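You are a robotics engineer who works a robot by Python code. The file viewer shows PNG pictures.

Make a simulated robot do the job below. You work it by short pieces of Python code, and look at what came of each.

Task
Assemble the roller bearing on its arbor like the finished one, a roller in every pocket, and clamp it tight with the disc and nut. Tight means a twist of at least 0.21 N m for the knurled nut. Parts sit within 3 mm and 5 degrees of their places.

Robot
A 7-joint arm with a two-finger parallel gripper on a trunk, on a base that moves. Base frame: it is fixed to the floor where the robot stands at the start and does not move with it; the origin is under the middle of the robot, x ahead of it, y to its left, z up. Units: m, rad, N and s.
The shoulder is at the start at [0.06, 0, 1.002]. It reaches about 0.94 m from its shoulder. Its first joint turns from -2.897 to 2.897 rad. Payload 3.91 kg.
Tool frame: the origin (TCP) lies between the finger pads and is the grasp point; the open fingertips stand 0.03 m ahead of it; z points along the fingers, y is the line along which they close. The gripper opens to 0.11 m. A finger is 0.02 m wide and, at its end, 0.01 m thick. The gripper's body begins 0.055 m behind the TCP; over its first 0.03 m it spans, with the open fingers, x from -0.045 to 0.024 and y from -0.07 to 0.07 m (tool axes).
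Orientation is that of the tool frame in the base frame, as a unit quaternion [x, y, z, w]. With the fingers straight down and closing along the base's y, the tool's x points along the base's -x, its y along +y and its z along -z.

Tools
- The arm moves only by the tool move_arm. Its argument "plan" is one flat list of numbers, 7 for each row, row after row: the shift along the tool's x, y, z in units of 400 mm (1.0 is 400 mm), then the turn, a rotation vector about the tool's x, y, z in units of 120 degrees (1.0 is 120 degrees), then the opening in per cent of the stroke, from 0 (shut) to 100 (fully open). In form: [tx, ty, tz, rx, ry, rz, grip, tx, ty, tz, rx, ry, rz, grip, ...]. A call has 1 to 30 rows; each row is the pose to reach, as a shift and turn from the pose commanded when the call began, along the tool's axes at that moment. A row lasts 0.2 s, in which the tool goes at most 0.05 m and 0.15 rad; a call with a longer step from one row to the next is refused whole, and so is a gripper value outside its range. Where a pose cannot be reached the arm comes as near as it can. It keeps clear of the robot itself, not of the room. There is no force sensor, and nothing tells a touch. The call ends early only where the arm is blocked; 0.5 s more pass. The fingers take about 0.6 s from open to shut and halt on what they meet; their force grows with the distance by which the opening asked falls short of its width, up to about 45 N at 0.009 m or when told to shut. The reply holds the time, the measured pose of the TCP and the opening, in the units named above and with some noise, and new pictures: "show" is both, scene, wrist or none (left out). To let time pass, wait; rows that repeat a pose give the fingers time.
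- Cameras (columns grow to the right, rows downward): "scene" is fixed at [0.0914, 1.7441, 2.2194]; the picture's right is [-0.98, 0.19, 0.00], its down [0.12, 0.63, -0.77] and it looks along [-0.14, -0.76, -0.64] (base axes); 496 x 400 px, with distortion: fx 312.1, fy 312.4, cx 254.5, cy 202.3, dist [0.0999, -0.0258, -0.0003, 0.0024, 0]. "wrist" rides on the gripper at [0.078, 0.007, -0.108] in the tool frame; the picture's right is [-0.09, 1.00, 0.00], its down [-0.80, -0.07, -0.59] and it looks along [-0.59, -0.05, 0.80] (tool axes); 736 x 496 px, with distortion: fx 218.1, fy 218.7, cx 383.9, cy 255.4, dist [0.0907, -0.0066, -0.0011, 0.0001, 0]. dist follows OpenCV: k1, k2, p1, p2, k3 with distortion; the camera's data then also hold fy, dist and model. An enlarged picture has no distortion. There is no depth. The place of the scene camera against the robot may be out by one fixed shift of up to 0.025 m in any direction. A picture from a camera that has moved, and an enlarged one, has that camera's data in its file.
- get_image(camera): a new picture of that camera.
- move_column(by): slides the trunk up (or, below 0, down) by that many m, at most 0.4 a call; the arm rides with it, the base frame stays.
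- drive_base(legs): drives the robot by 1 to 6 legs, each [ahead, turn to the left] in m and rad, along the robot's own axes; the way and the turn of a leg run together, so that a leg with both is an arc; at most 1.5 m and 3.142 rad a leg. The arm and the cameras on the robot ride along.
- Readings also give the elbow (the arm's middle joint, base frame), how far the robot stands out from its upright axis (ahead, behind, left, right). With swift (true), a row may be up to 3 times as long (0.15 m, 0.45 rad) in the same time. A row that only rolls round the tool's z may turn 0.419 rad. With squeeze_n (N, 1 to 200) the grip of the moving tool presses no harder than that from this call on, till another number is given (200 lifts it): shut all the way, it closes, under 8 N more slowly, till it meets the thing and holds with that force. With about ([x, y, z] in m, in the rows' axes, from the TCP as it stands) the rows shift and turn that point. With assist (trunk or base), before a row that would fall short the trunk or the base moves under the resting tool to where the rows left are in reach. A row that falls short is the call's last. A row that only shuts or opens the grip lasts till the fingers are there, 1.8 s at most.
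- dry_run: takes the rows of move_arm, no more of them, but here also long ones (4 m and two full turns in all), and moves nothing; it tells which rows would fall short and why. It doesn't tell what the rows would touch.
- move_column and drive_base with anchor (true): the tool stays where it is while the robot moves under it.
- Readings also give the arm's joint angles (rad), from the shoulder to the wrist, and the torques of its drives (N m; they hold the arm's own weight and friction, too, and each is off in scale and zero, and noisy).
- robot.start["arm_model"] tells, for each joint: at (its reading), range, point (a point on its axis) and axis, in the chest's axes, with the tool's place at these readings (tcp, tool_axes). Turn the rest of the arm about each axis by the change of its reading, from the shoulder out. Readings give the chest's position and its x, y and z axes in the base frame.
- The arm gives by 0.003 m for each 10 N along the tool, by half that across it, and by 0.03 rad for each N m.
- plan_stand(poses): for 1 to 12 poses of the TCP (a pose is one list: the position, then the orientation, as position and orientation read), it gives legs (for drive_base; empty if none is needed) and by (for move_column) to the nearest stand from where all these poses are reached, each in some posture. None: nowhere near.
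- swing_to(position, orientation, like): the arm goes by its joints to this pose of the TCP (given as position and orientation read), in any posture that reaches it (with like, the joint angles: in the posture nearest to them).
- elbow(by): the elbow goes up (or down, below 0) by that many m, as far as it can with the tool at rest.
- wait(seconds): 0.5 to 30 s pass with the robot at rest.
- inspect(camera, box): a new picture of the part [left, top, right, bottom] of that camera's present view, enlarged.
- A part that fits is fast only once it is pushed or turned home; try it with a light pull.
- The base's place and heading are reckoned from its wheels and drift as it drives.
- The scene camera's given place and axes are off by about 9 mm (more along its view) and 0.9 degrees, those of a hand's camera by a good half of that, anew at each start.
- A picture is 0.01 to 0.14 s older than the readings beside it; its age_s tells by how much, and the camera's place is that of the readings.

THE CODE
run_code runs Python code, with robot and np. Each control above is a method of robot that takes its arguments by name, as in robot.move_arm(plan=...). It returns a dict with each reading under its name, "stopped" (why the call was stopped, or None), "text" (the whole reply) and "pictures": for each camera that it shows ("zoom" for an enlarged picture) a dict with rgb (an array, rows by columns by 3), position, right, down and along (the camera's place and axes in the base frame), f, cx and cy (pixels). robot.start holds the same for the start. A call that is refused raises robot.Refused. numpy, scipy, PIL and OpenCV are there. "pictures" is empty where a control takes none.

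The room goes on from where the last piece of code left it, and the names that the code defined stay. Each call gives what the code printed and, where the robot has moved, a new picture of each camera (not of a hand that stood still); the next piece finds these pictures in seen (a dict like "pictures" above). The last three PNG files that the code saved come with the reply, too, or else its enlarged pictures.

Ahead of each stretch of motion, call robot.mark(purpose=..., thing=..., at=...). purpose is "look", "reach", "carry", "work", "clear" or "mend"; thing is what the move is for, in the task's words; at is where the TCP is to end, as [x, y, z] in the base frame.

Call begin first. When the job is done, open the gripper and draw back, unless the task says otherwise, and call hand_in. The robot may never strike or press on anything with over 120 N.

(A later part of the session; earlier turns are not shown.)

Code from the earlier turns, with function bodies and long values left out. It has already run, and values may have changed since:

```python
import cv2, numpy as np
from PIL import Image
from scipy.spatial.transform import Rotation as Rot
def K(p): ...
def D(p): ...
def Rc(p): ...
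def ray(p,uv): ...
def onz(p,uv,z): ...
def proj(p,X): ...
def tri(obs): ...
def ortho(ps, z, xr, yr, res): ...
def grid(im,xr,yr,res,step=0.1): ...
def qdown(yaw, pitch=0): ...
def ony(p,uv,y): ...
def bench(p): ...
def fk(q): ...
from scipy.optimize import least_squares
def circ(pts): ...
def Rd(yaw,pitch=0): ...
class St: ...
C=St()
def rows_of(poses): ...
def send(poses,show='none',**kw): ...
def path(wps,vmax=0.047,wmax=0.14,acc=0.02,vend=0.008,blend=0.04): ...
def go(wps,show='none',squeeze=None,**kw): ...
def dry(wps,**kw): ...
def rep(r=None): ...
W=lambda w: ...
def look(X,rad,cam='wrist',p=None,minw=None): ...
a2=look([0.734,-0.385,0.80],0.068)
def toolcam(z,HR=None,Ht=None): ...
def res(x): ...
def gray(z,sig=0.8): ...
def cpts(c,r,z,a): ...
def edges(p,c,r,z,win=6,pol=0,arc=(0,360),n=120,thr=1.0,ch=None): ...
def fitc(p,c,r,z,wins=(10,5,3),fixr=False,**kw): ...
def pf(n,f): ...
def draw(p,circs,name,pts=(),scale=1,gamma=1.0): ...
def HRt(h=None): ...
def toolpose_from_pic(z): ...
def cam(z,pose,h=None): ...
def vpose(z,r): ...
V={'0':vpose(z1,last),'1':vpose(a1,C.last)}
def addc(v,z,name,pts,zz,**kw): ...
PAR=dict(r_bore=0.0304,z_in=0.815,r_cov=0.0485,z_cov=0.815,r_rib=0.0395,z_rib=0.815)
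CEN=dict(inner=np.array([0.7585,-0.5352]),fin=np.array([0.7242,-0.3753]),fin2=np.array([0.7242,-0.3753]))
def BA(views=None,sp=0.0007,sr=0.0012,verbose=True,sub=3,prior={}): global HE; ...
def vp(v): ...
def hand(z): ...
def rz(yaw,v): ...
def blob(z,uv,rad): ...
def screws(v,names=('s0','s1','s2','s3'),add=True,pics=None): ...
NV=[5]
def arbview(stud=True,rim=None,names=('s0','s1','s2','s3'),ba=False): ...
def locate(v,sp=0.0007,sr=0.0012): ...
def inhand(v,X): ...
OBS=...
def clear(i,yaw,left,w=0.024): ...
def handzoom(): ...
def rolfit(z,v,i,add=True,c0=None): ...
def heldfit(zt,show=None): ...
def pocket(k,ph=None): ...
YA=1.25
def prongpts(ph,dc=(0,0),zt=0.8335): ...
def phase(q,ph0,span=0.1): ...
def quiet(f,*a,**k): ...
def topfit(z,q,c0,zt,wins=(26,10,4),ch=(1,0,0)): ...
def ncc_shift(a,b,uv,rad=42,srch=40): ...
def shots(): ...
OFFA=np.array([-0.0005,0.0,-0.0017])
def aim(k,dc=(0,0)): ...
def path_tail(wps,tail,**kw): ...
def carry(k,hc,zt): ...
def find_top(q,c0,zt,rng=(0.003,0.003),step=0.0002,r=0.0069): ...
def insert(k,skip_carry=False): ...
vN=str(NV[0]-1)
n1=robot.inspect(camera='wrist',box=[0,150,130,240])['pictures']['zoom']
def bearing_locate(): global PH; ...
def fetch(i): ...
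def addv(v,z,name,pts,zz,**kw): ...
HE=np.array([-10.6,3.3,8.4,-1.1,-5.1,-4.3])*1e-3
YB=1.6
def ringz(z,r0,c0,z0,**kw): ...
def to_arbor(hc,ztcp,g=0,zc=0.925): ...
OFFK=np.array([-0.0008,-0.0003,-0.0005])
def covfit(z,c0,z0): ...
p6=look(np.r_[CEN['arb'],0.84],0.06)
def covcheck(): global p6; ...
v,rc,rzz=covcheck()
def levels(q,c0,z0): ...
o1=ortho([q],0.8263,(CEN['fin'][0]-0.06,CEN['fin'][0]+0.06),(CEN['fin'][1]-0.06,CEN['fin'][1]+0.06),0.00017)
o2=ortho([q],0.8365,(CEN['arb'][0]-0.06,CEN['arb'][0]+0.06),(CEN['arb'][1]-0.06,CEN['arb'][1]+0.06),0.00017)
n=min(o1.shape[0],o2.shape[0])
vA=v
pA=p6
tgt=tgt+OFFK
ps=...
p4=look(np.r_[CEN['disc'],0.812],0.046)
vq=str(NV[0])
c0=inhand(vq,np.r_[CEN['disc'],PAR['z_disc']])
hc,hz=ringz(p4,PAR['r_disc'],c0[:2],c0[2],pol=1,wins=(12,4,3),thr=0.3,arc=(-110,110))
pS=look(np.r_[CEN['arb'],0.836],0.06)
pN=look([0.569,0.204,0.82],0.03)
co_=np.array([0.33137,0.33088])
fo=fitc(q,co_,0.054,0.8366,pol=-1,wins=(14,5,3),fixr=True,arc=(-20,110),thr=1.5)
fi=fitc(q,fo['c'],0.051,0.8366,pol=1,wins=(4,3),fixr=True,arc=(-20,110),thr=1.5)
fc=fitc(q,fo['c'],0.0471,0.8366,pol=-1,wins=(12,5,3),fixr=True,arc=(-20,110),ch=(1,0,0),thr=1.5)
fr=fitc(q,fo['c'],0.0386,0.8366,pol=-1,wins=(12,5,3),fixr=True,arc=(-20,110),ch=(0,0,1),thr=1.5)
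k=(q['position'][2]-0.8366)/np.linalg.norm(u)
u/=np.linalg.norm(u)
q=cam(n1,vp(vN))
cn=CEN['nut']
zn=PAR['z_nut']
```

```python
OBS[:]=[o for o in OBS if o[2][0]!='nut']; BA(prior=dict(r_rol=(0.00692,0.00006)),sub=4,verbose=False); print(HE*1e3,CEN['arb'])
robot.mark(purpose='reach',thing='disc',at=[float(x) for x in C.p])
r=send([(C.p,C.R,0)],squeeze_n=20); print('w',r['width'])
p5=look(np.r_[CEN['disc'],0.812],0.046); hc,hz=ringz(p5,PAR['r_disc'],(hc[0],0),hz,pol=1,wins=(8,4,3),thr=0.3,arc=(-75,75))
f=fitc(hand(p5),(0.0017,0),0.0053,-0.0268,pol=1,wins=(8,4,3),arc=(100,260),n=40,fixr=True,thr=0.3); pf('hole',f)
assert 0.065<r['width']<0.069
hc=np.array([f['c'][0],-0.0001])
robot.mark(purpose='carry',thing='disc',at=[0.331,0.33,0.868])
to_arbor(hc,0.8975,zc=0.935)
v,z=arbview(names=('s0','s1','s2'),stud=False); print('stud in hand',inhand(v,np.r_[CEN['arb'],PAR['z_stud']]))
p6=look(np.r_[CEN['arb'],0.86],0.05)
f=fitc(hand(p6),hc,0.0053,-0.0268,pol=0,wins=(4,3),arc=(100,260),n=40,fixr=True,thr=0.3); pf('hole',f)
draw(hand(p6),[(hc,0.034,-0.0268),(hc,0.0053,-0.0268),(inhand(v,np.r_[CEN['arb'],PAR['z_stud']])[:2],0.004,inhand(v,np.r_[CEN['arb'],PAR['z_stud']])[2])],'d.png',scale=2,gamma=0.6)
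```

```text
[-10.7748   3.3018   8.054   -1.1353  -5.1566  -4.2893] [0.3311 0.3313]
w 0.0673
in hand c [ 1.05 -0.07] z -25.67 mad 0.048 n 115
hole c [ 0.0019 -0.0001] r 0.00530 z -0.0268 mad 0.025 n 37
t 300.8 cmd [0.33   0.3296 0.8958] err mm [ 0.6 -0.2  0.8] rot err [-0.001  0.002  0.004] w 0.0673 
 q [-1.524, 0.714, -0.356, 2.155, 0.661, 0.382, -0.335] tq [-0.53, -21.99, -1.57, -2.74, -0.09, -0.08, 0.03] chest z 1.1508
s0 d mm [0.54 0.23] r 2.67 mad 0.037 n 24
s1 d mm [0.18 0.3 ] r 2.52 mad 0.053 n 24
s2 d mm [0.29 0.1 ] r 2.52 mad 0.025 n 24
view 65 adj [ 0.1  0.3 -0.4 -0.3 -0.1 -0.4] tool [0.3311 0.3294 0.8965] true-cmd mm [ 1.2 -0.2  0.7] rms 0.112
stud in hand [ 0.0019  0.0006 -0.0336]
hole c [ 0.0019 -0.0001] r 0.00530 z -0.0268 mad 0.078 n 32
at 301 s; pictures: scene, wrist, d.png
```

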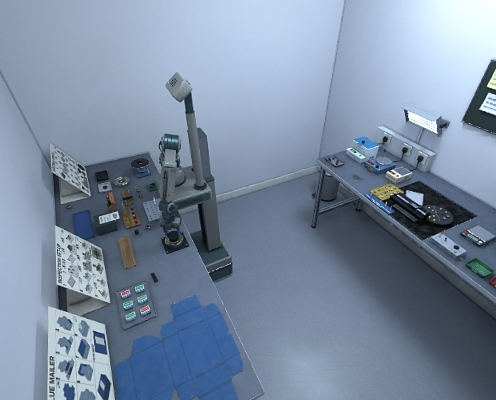

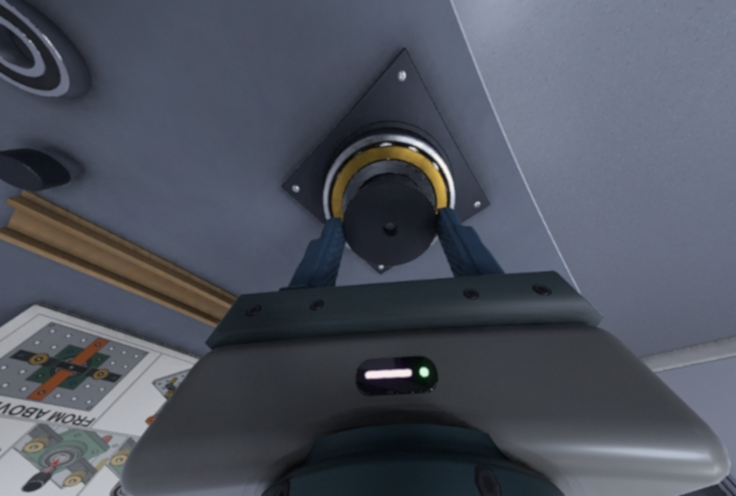

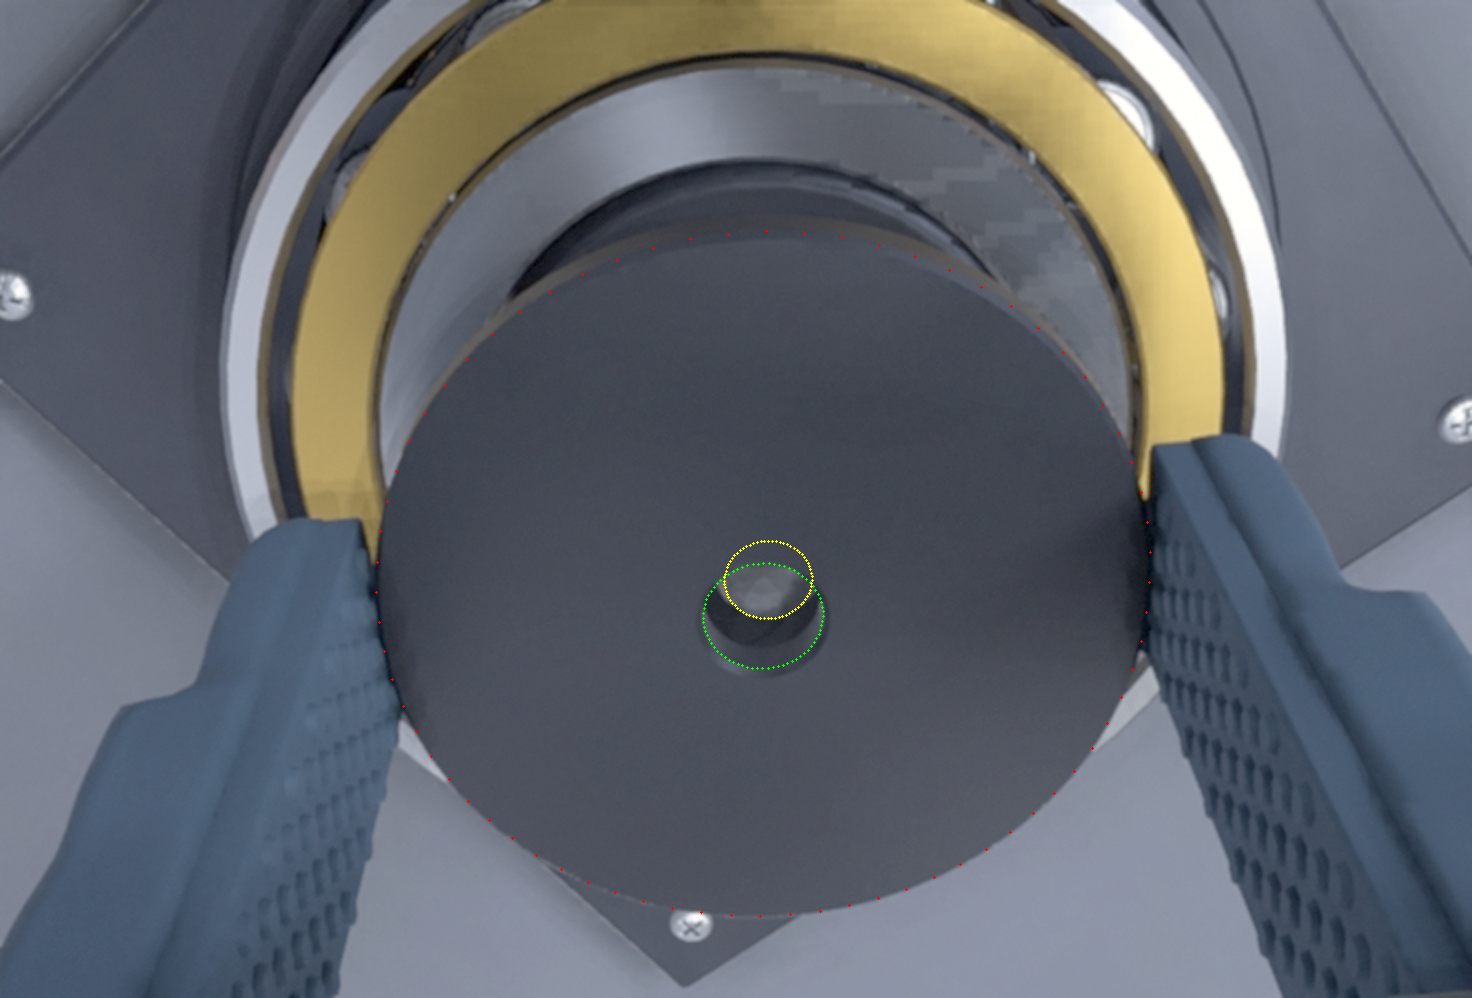

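```python
d=rz(YA,(0,0.0004))
r=send([(C.p+d+[0,0,-h],C.R,0) for h in (0.002,0.005,0.009,0.015,0.021,0.026,0.0288)]); rep()
v,z=arbview(names=('s0','s1','s2')); print('stud in hand',inhand(v,np.r_[CEN['arb'],PAR['z_stud']]))
p6=look(np.r_[CEN['arb'],0.845],0.058)
draw(hand(p6),[(hc,0.034,-0.0268)],'d.png',scale=2,gamma=0.6)
```

```text
t 302.5 cmd [0.3296 0.3297 0.867 ] err mm [0.5 1.5 1. ] rot err [-0.001  0.002  0.004] w 0.0673 
 q [-1.47, 0.777, -0.29, 2.138, 0.693, 0.319, -0.367] tq [-0.06, -20.94, -0.79, -2.28, -0.14, -0.27, -0.01] chest z 1.1509
s0 d mm [0.12 0.74] r 2.67 mad 0.044 n 24
s1 d mm [0.66 0.33] r 2.53 mad 0.041 n 24
s2 d mm [0.53 0.8 ] r 2.49 mad 0.025 n 24
stud c [0.3314 0.3317] r 0.00398 z 0.8629 mad 0.009 n 35
view 66 adj [-0.1  0.8 -0.  -0.4 -0.8  0.6] tool [0.3307 0.3304 0.8688] true-cmd mm [1.1 0.7 1.8] rms 0.113
stud in hand [ 0.001  -0.0002 -0.0059]
at 302 s; pictures: scene, wrist, d.png
```

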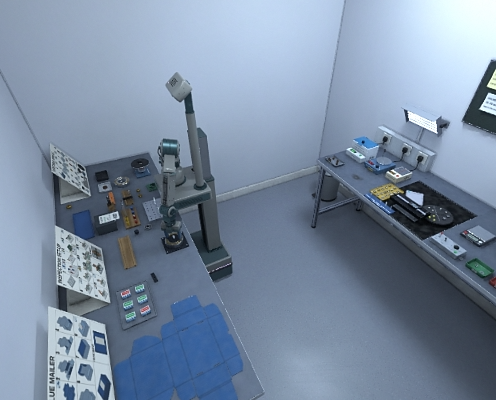

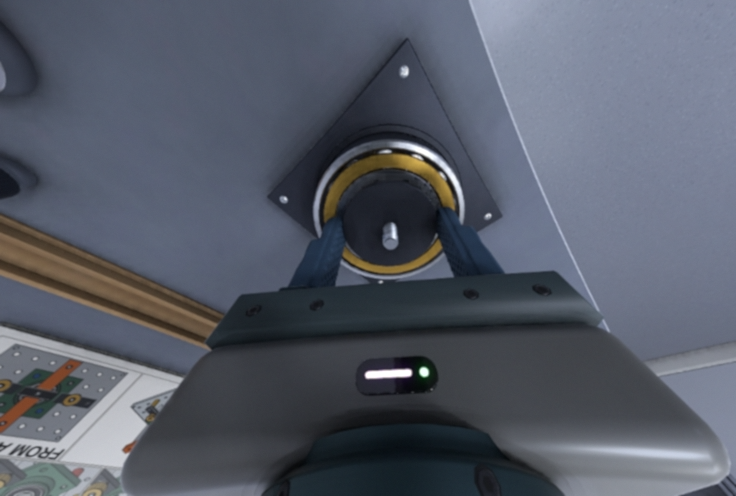

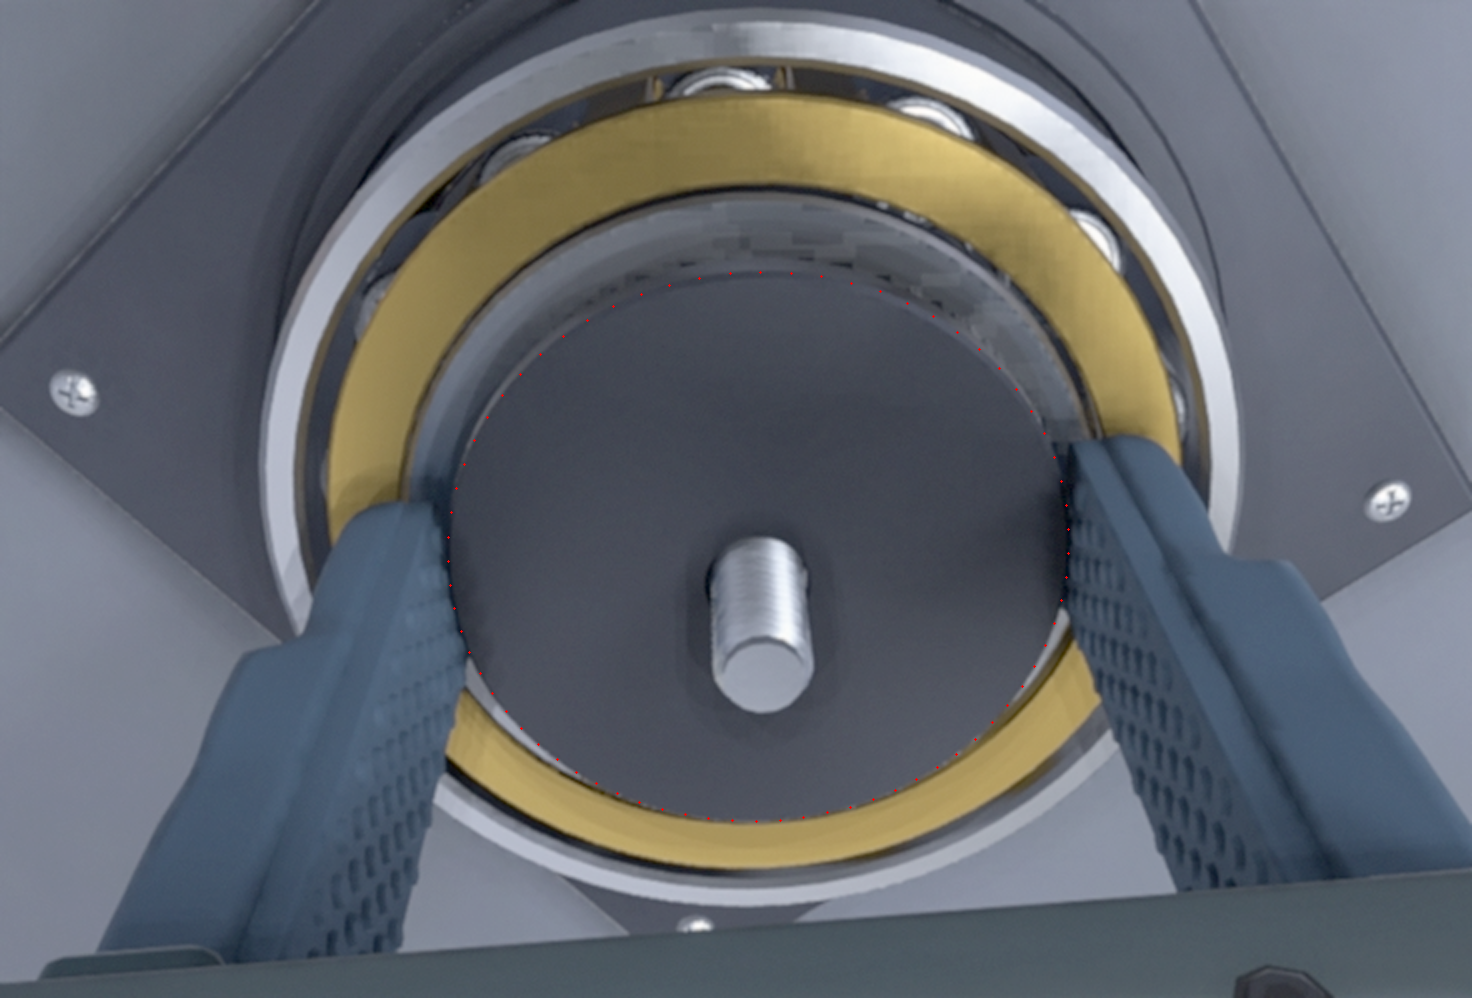

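```python
robot.mark(purpose='clear',thing='disc',at=[float(x) for x in C.p])
r=send([(C.p,C.R,W(0.079))]); print(r['width'])
robot.mark(purpose='work',thing='cage cover',at=[0.331,0.331,0.867])
zup=C.p.copy()
r=send([(zup+[0,0,-0.003],C.R,C.g),(zup+[0,0,-0.007],C.R,C.g)]); rep()
v,z=quiet(arbview,names=('s0','s1','s2')); print(vp(v)[0])
p6=look(np.r_[CEN['arb'],0.84],0.06); q=cam(p6,vp(v))
def lev2(q):
    c0=CEN['arb'];z0=0.8368; az=np.degrees(np.arctan2(*(np.array(c0)-q['position'][:2])[::-1])); far=(az-55,az+55); near=(az+115,az+245)
    E=[(edges(q,c0,0.0475,z0,win=6,pol=-1,ch=(1,0,-1),arc=far,n=80),0.0475,2),(edges(q,c0,0.0394,z0,win=6,pol=1,ch=(1,0,-1),arc=near,n=80),0.0394,2),(edges(q,c0,0.051,z0,win=3,pol=1,arc=(az-180,az+180),n=160,thr=1.5),0.051,5)]
    s=least_squares(lambda x:np.concatenate([np.linalg.norm(onz(q,e,x[i])[:,:2]-x[i-2:i],axis=1)-r for e,r,i in E])*1e3,np.r_[c0,z0,c0,z0],loss='cauchy',f_scale=0.08,x_scale=1e-3); print(np.round(s.x.reshape(2,3)*1e3,2).tolist())
lev2(q); lev2(cam(pA,vp(vA)))
Image.fromarray((255*(p6['rgb']/255.)**0.7).astype(np.uint8)).save('d.png')
```

```text
0.0794
t 303.7 cmd [0.3296 0.3297 0.86  ] err mm [0.4 1.5 7.8] rot err [ 0.004 -0.002  0.003] w 0.0794 
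 q [-1.468, 0.78, -0.284, 2.136, 0.695, 0.312, -0.367] tq [-0.69, -11.45, 0.4, -0.44, -0.25, 0.07, 0.03] chest z 1.1502
[0.3306 0.3305 0.8682]
[[331.11, 330.54, 836.49], [331.36, 330.9, 836.52]]
[[331.25, 330.47, 837.38], [331.47, 330.94, 836.44]]
at 304 s; pictures: scene, wrist, d.png
```

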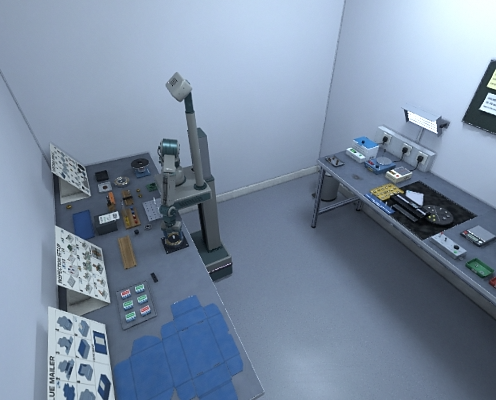

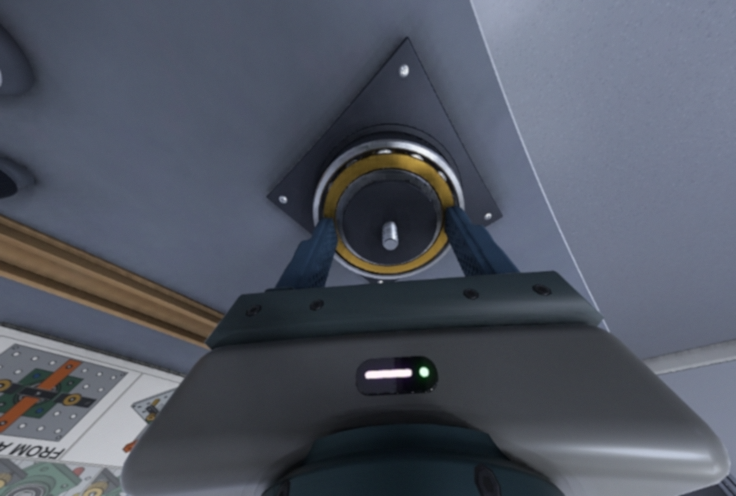

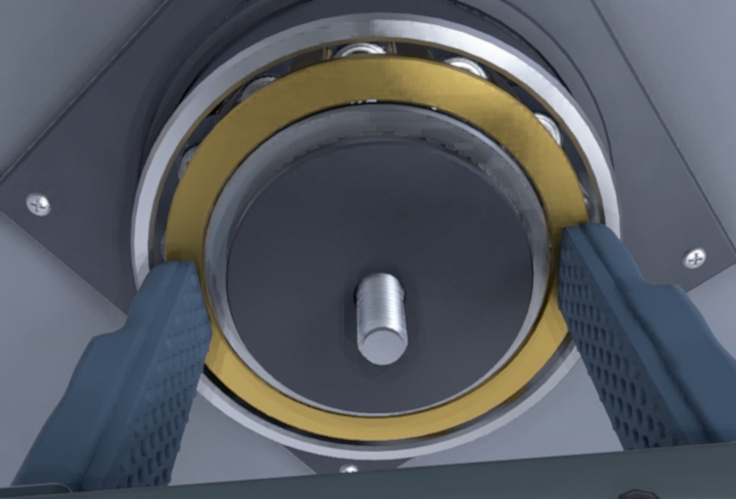

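```python
robot.mark(purpose='clear',thing='cage cover',at=[0.331,0.331,0.90])
r=go([(C.p+[0,0,0.04],C.R,C.g)],vend=0.008,acc=0.008); rep()
v,z=quiet(arbview,names=('s0','s1','s2')); print(vp(v)[0])
p6=look(np.r_[CEN['arb'],0.84],0.06); q=cam(p6,vp(v)); lev2(q)
f=fitc(q,CEN['arb'],0.034,0.8412,pol=1,wins=(5,3),arc=(0,145)); pf('disc',f)
draw(q,[(CEN['arb'],0.034,0.8412),(CEN['arb'],0.004,0.863)],'d.png',scale=2,gamma=0.7)
```

```text
t 304.9 cmd [0.3296 0.3297 0.9   ] err mm [ 0.  -1.3 -1. ] rot err [-0.004  0.002  0.005] w 0.0794 
 q [-1.522, 0.702, -0.353, 2.161, 0.642, 0.382, -0.318] tq [-0.92, -20.89, -1.44, -3.07, -0.25, 0.08, 0.08] chest z 1.1508
[0.3303 0.3283 0.8994]
[[331.08, 330.51, 836.61], [331.36, 330.87, 836.62]]
disc c [0.3311 0.3315] r 0.03386 z 0.8412 mad 0.002 n 120
at 305 s; pictures: scene, wrist, d.png
```

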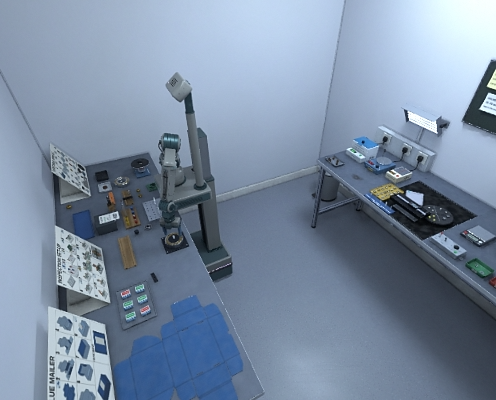

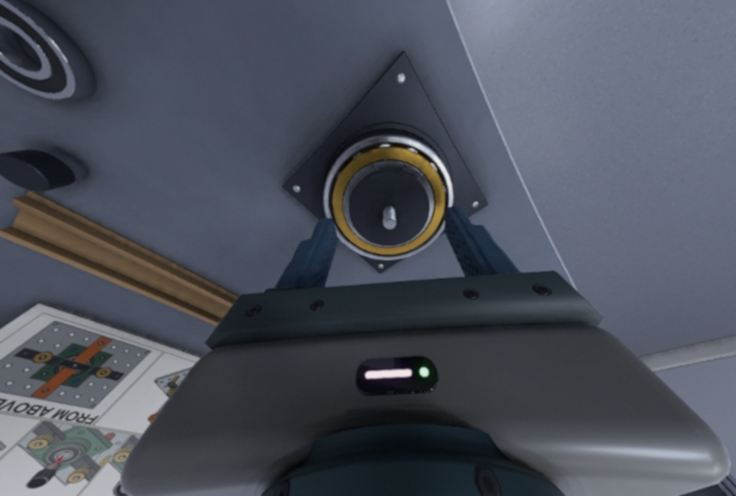

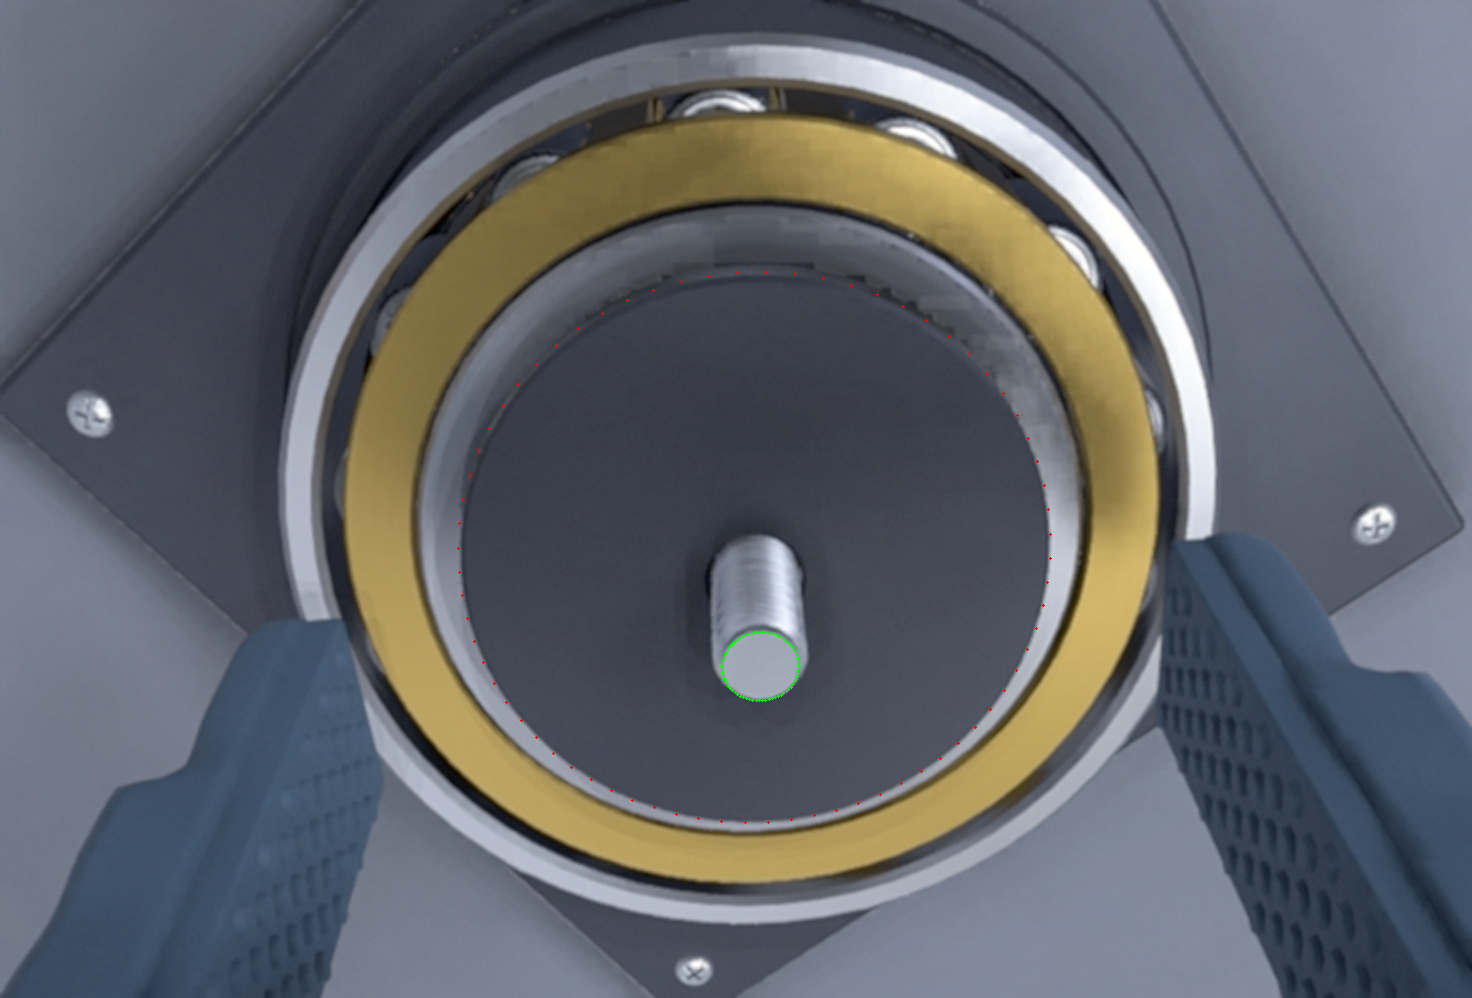

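```python
cn=np.array([0.5643,0.2079]); YN=2.4
tgt=np.r_[cn,0.8435]
robot.mark(purpose='reach',thing='nut',at=list(tgt)); tgt=tgt+OFFK+[0,0.0008,0]
ps=path_tail([(np.r_[C.p[:2],0.925],C.R,W(0.07)),(np.r_[tgt[:2],0.915],Rd(YN),W(0.042)),(tgt,Rd(YN),W(0.042))],[0.024,0.015,0.008,0.003,0.001,0],blend=[0.02,0.025],vend=0.01,acc=0.013)
print(len(ps),robot.dry_run(plan=rows_of(ps))['text'])
r=send(ps); rep(); print(r['text'].split('\n')[7])
p4=look(np.r_[cn,0.82],0.03); vq=str(NV[0]);NV[0]+=1; V[vq]=vpose(p4,C.last); print(V[vq][0])
c0=inhand(vq,np.r_[cn,0.8285]); print(c0)
draw(hand(p4),[(c0[:2],0.012,c0[2]),(c0[:2],0.013,c0[2]-0.016),(c0[:2],0.010,c0[2]-0.0295)],'d.png',scale=2,gamma=0.55)
```

```text
18 every row is in reach
t 308.8 cmd [0.5635 0.2084 0.843 ] err mm [-0.6  0.7  0.4] rot err [-0.004  0.001  0.001] w 0.0422 
 q [-0.565, 0.796, -0.016, 2.203, 0.079, 0.147, -1.628] tq [-0.93, -21.77, 0.97, -1.64, -0.12, -0.06, 0.04] chest z 1.1512
joints allow a turn about the tool's z of: [5.76, -2.618]
[0.5635 0.2089 0.8438]
[-0.0013  0.0001 -0.0153]
at 309 s; pictures: scene, wrist, d.png
```

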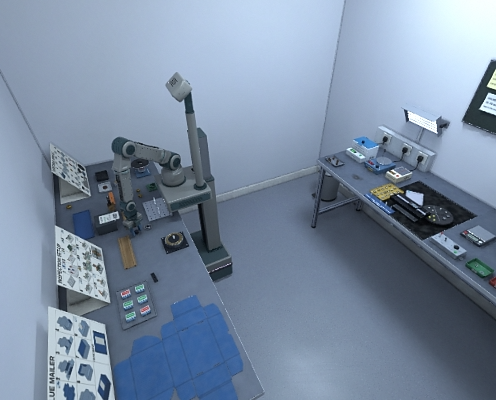

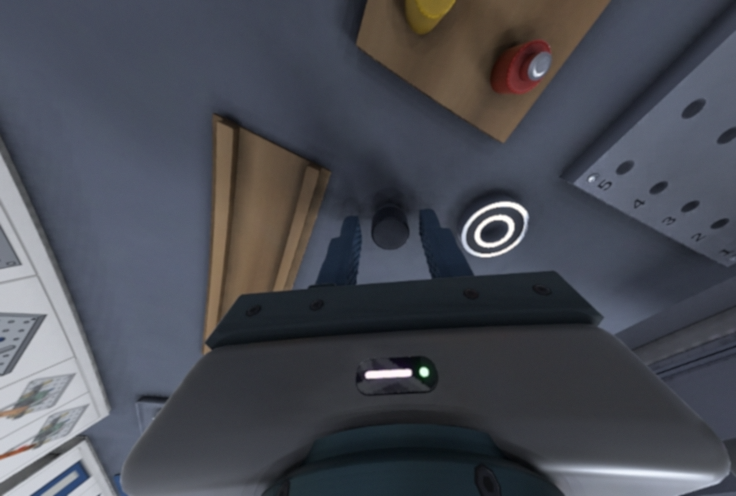

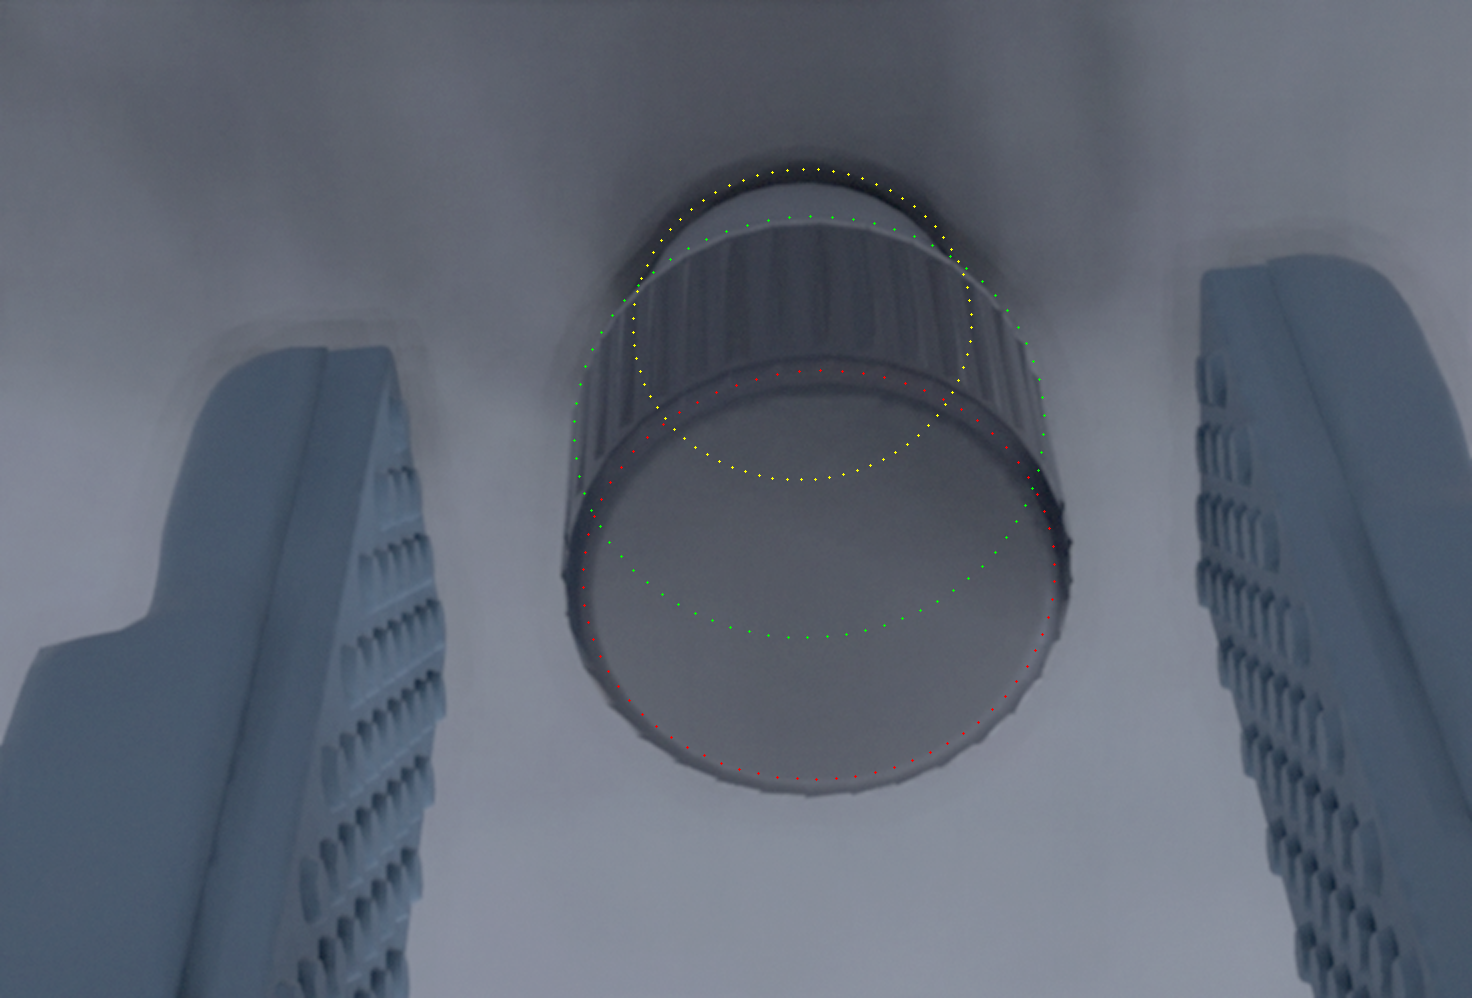

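```python
r=send([(C.p,C.R,0)],squeeze_n=20); print('w',r['width'])
def nutfit(z,c0=(-0.0004,0),z0=-0.0153):
    f=fitc(hand(z),c0,0.0118,z0,pol=-1,wins=(10,5,3),n=60,thr=0.15); print('nut top face',np.round(f['c']*1e3,2),'r %.2f mad %.3f n %d'%(f['r']*1e3,f['mad'],f['n'])); return f
p5=handzoom(); f=nutfit(p5); assert 0.023<r['width']<0.028
hc=np.array([f['c'][0],-0.0001]); YS=3.7
robot.mark(purpose='carry',thing='nut',at=[0.331,0.331,0.90])
tgt=np.r_[CEN['arb'],0.9115]-rz(YS,hc)+OFFA+[0,0,0.001]
ps=path_tail([(np.r_[C.p[:2],0.945],Rd(YN+0.2),0),(np.r_[tgt[:2],0.945],Rd(YS),0),(tgt,Rd(YS),0)],[0.012,0.007,0.004,0.002,0.0008,0],blend=[0.04,0.018],vend=0.008,acc=0.012,vmax=0.042)
t=robot.dry_run(plan=rows_of(ps))['text']; print(len(ps),t); assert 'every row' in t
r=send(ps); rep(); print(r['text'].split('\n')[7])
v,z=arbview(stud=False); print('stud in hand',inhand(v,np.r_[CEN['arb'],PAR['z_stud']]))
p6=handzoom(); f=nutfit(p6); s_=inhand(v,np.r_[CEN['arb'],PAR['z_stud']])
draw(hand(p6),[(hc,0.0118,-0.0153),(hc,0.010,-0.0448),(s_[:2],0.005,s_[2]-0.02)],'d.png',scale=2,gamma=0.55)
```

```text
w 0.0254
nut top face [-0.3   0.07] r 11.68 mad 0.050 n 54
19 every row is in reach
t 314.1 cmd [0.3304 0.3311 0.9108] err mm [ 0.6 -0.5 -1. ] rot err [-0.    -0.     0.003] w 0.0253 
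 q [-1.079, 0.646, 0.168, 2.159, -0.29, 0.358, -1.923] tq [-0.73, -21.31, 2.43, -3.23, -0.2, -0.05, 0.06] chest z 1.1506
joints allow a turn about the tool's z of: [5.236, -1.92]
s0 d mm [-1.14 -1.01] r 2.59 mad 0.075 n 24
s1 d mm [-0.97 -1.33] r 2.45 mad 0.041 n 24
s2 fail OpenCV(4.12.0) /io/opencv/modules/calib3d/src/undistort.dispatch.cpp:347: error: (-215:Assertion failed) CV_IS_MAT(_src) && CV_IS_MAT(_dst) && (_src->rows == 1 || _src->cols == 1) && (_dst->rows == 1 || _dst->cols == 1) && _src->cols + _src->rows - 1 == _dst->rows + _dst->cols - 1 && (CV_MAT_TYPE(_src->type) == CV_32FC2 || CV_MAT_TYPE(_src->type) == CV_64FC2) && (CV_MAT_TYPE(_dst->type) == CV_32FC2 || CV_MAT_TYPE(_dst->type) == CV_64FC2) in function 'cvUndistortPointsInternal'

s3 d mm [-1.13 -1.2 ] r 2.49 mad 0.027 n 24
view 70 adj [ 0.2 -0.1 -0.6  1.1  1.2  0.3] tool [0.3322 0.3312 0.9119] true-cmd mm [1.7 0.1 1.1] rms 0.101
stud in hand [ 0.0008 -0.0007 -0.049 ]
nut top face [-0.33 -0.18] r 11.64 mad 0.035 n 59
at 314 s; pictures: scene, wrist, d.png
```

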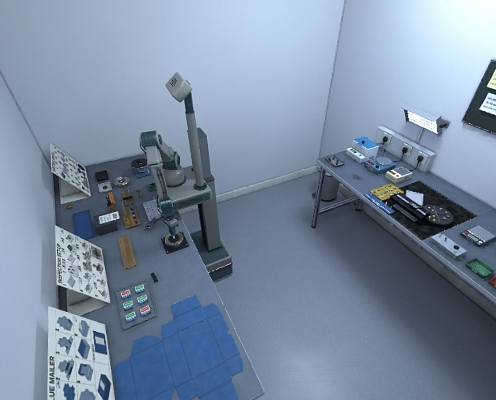

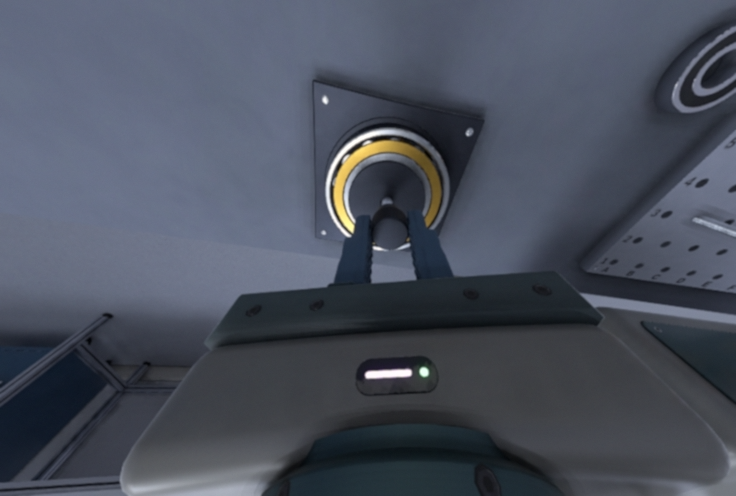

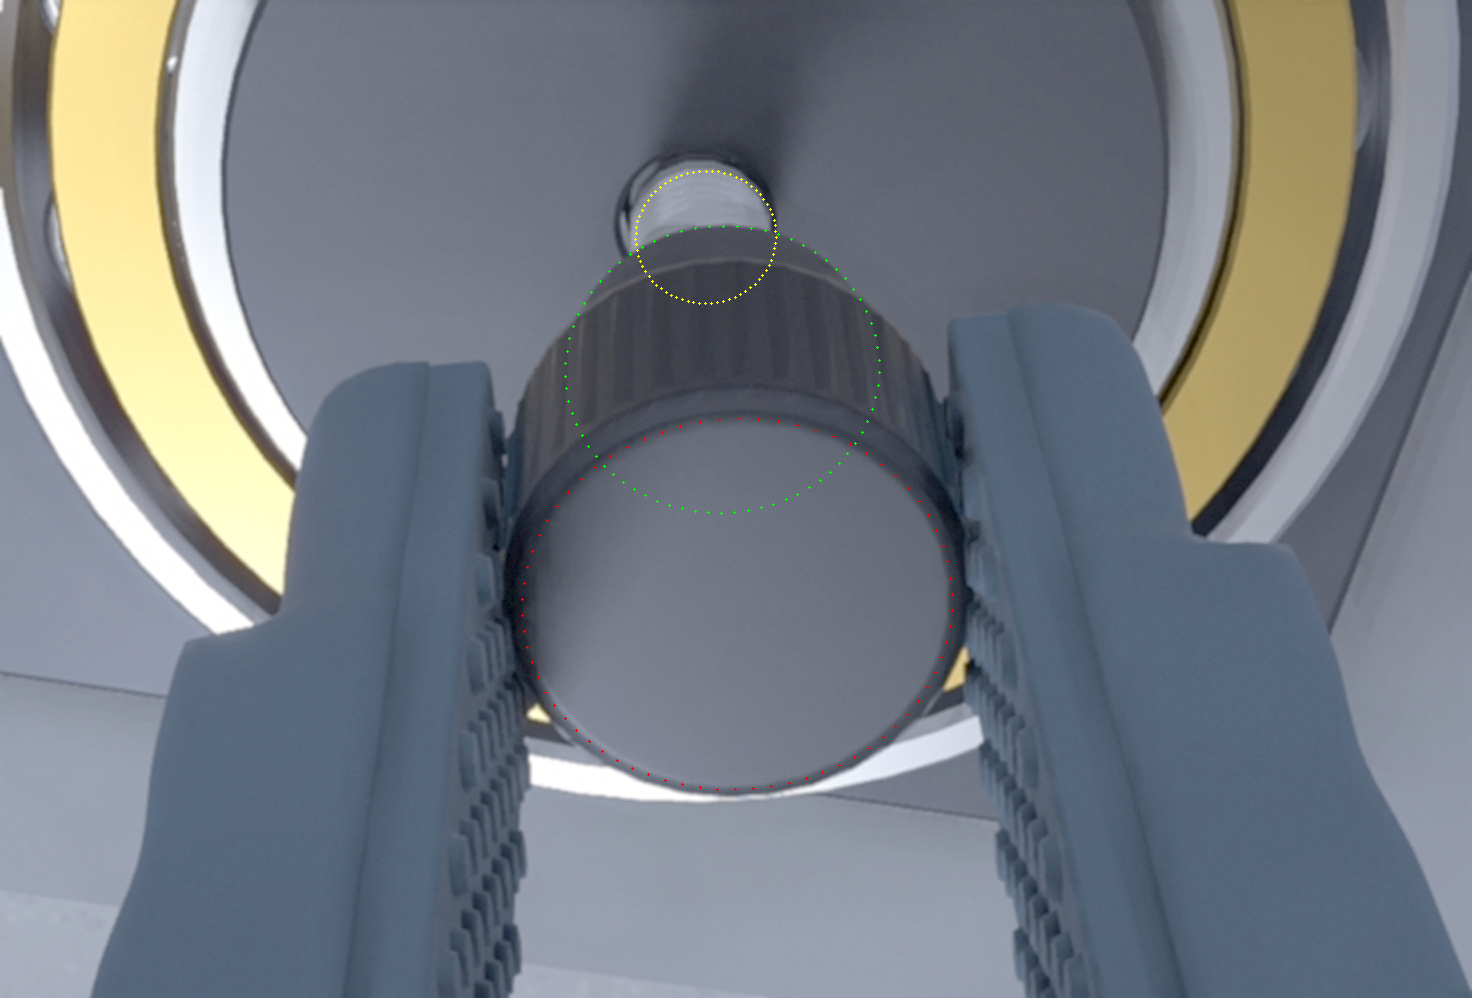

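```python
def state(tag=''):
    v,z=quiet(arbview,stud=False); p=vp(v)[0]; r=C.last
    print(tag,'true z %.4f'%p[2],'true-cmd',np.round((p-C.p)*1e3,1),'stud in hand',np.round(inhand(v,np.r_[CEN['arb'],0.86])[:2]*1e3,1),'tq',r['joint torques'],'w',r['width'],'rot',np.round((Rot.from_quat(r['orientation'])*C.R.inv()).as_rotvec(),3),'J5,J7',r['joint angles'][4],r['joint angles'][6])
    return v,p
d=np.array([-0.0009,0,0])
r=send([(C.p+d+[0,0,-h],C.R,0) for h in (0.0015,0.004,0.0065,0.0085)]); v,p=state()
p6=handzoom(); f=nutfit(p6)
Image.fromarray((255*(p6['rgb']/255.)**0.55).astype(np.uint8)).save('d.png')
```

```text
true z 0.9081 true-cmd [ 0.  -0.   5.8] stud in hand [-1.5  0.6] tq [-0.35, -14.61, 0.88, -2.55, -0.45, -0.21, 0.04] w 0.0253 rot [0.002 0.001 0.003] J5,J7 -0.293 -1.915
nut top face [-0.32 -0.17] r 11.64 mad 0.037 n 60
at 315 s; pictures: scene, wrist, d.png
```

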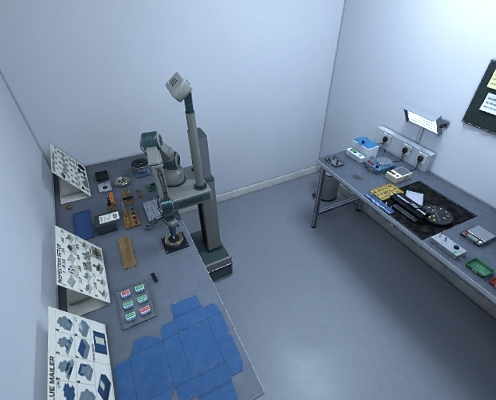

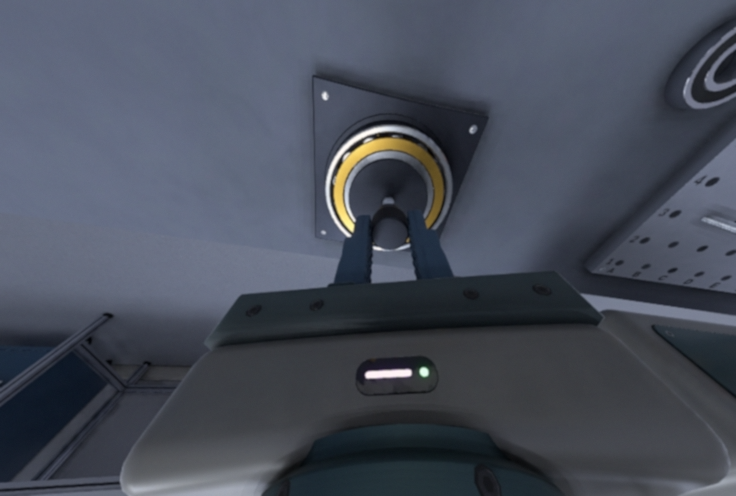

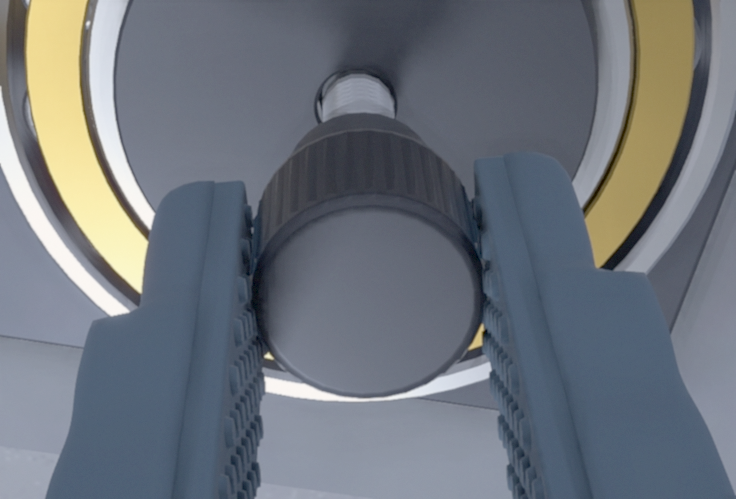

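```python
robot.mark(purpose='mend',thing='nut',at=[0.331,0.331,0.909])
r=send([(C.p+[0.0002,0,0.004],C.R,0),(C.p+[0.0009,0,0.0063],C.R,0)]); v,p=state()
```

```text
true z 0.9097 true-cmd [0.7 0.2 1.1] stud in hand [-0.1 -0.1] tq [-0.62, -21.39, 2.33, -3.04, -0.21, -0.01, 0.02] w 0.0253 rot [-0.    -0.     0.003] J5,J7 -0.293 -1.916
at 316 s; pictures: scene, wrist, 793_zoom.png, 794_zoom.png, 795_zoom.png
```

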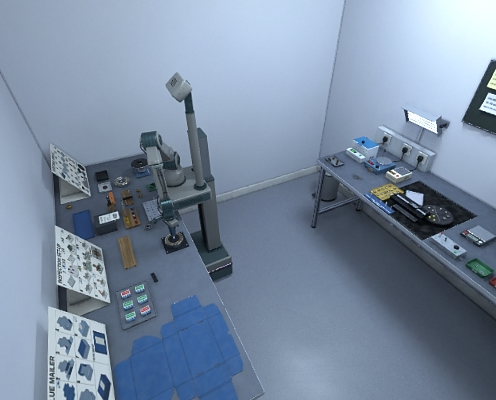

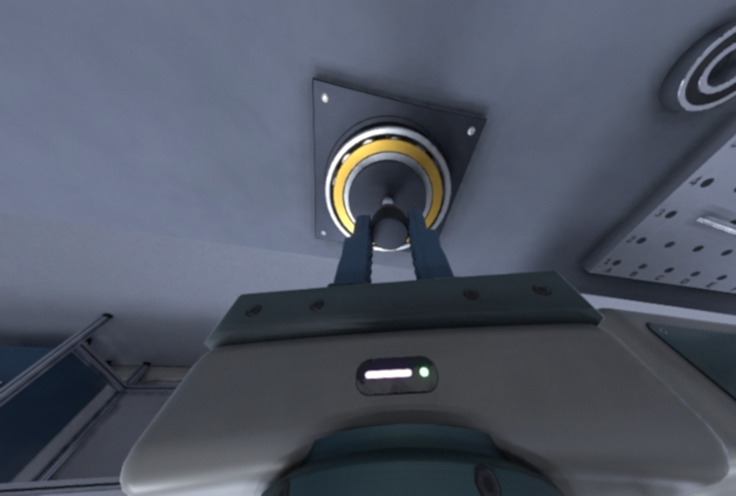

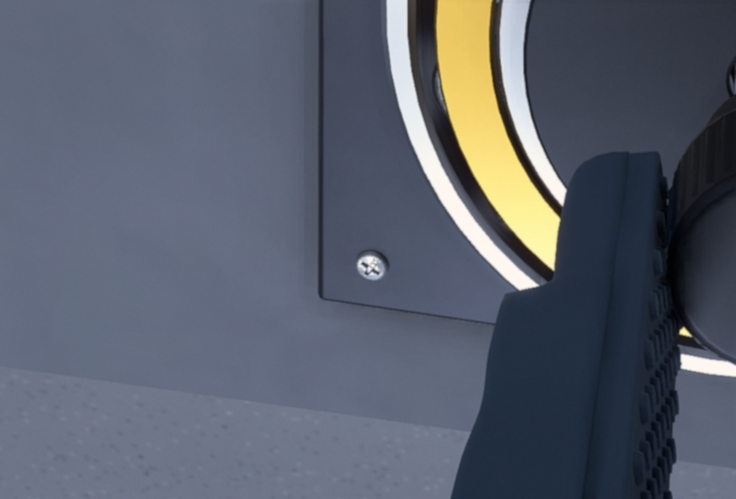

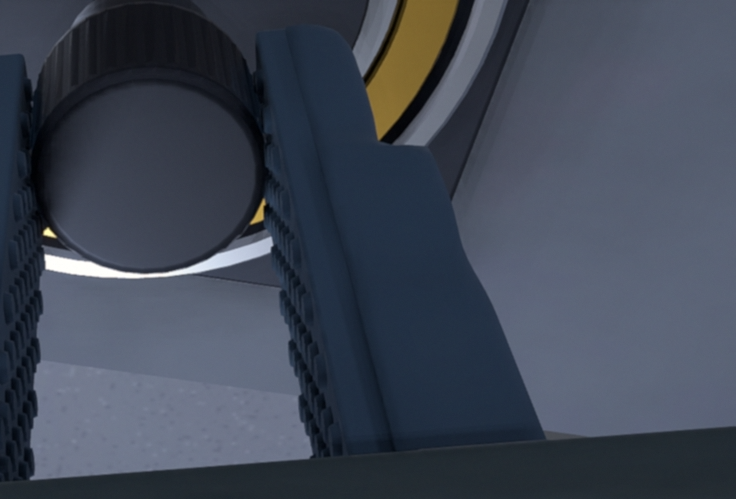

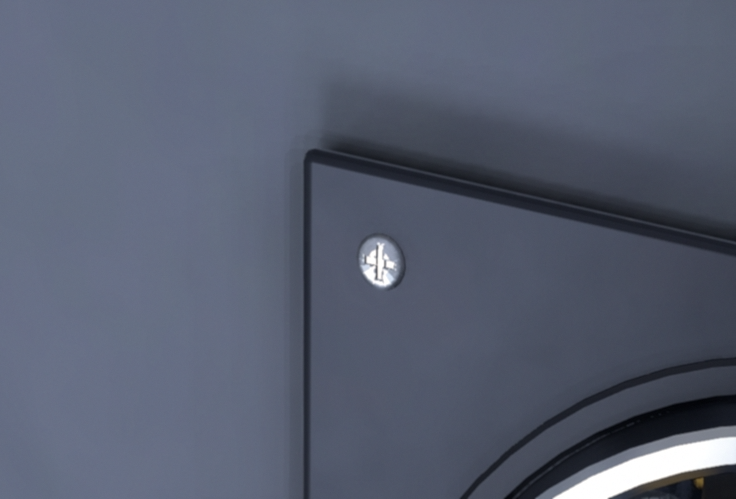

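```python
robot.mark(purpose='carry',thing='nut',at=[0.331,0.331,0.90])
r=send([(C.p+[0,0,-h],C.R,0) for h in (0.002,0.0045,0.007)]); v,p=state()
p6=handzoom(); f=nutfit(p6)
Image.fromarray((255*(p6['rgb']/255.)**0.55).astype(np.uint8)).save('d.png')
```

```text
true z 0.9081 true-cmd [ 1.4 -0.1  6.5] stud in hand [ 0.5 -0.7] tq [-0.81, -12.36, 2.0, -1.76, -0.27, -0.39, 0.04] w 0.0254 rot [ 0.002 -0.001  0.003] J5,J7 -0.298 -1.913
nut top face [-0.33 -0.19] r 11.64 mad 0.031 n 58
at 317 s; pictures: scene, wrist, d.png
```

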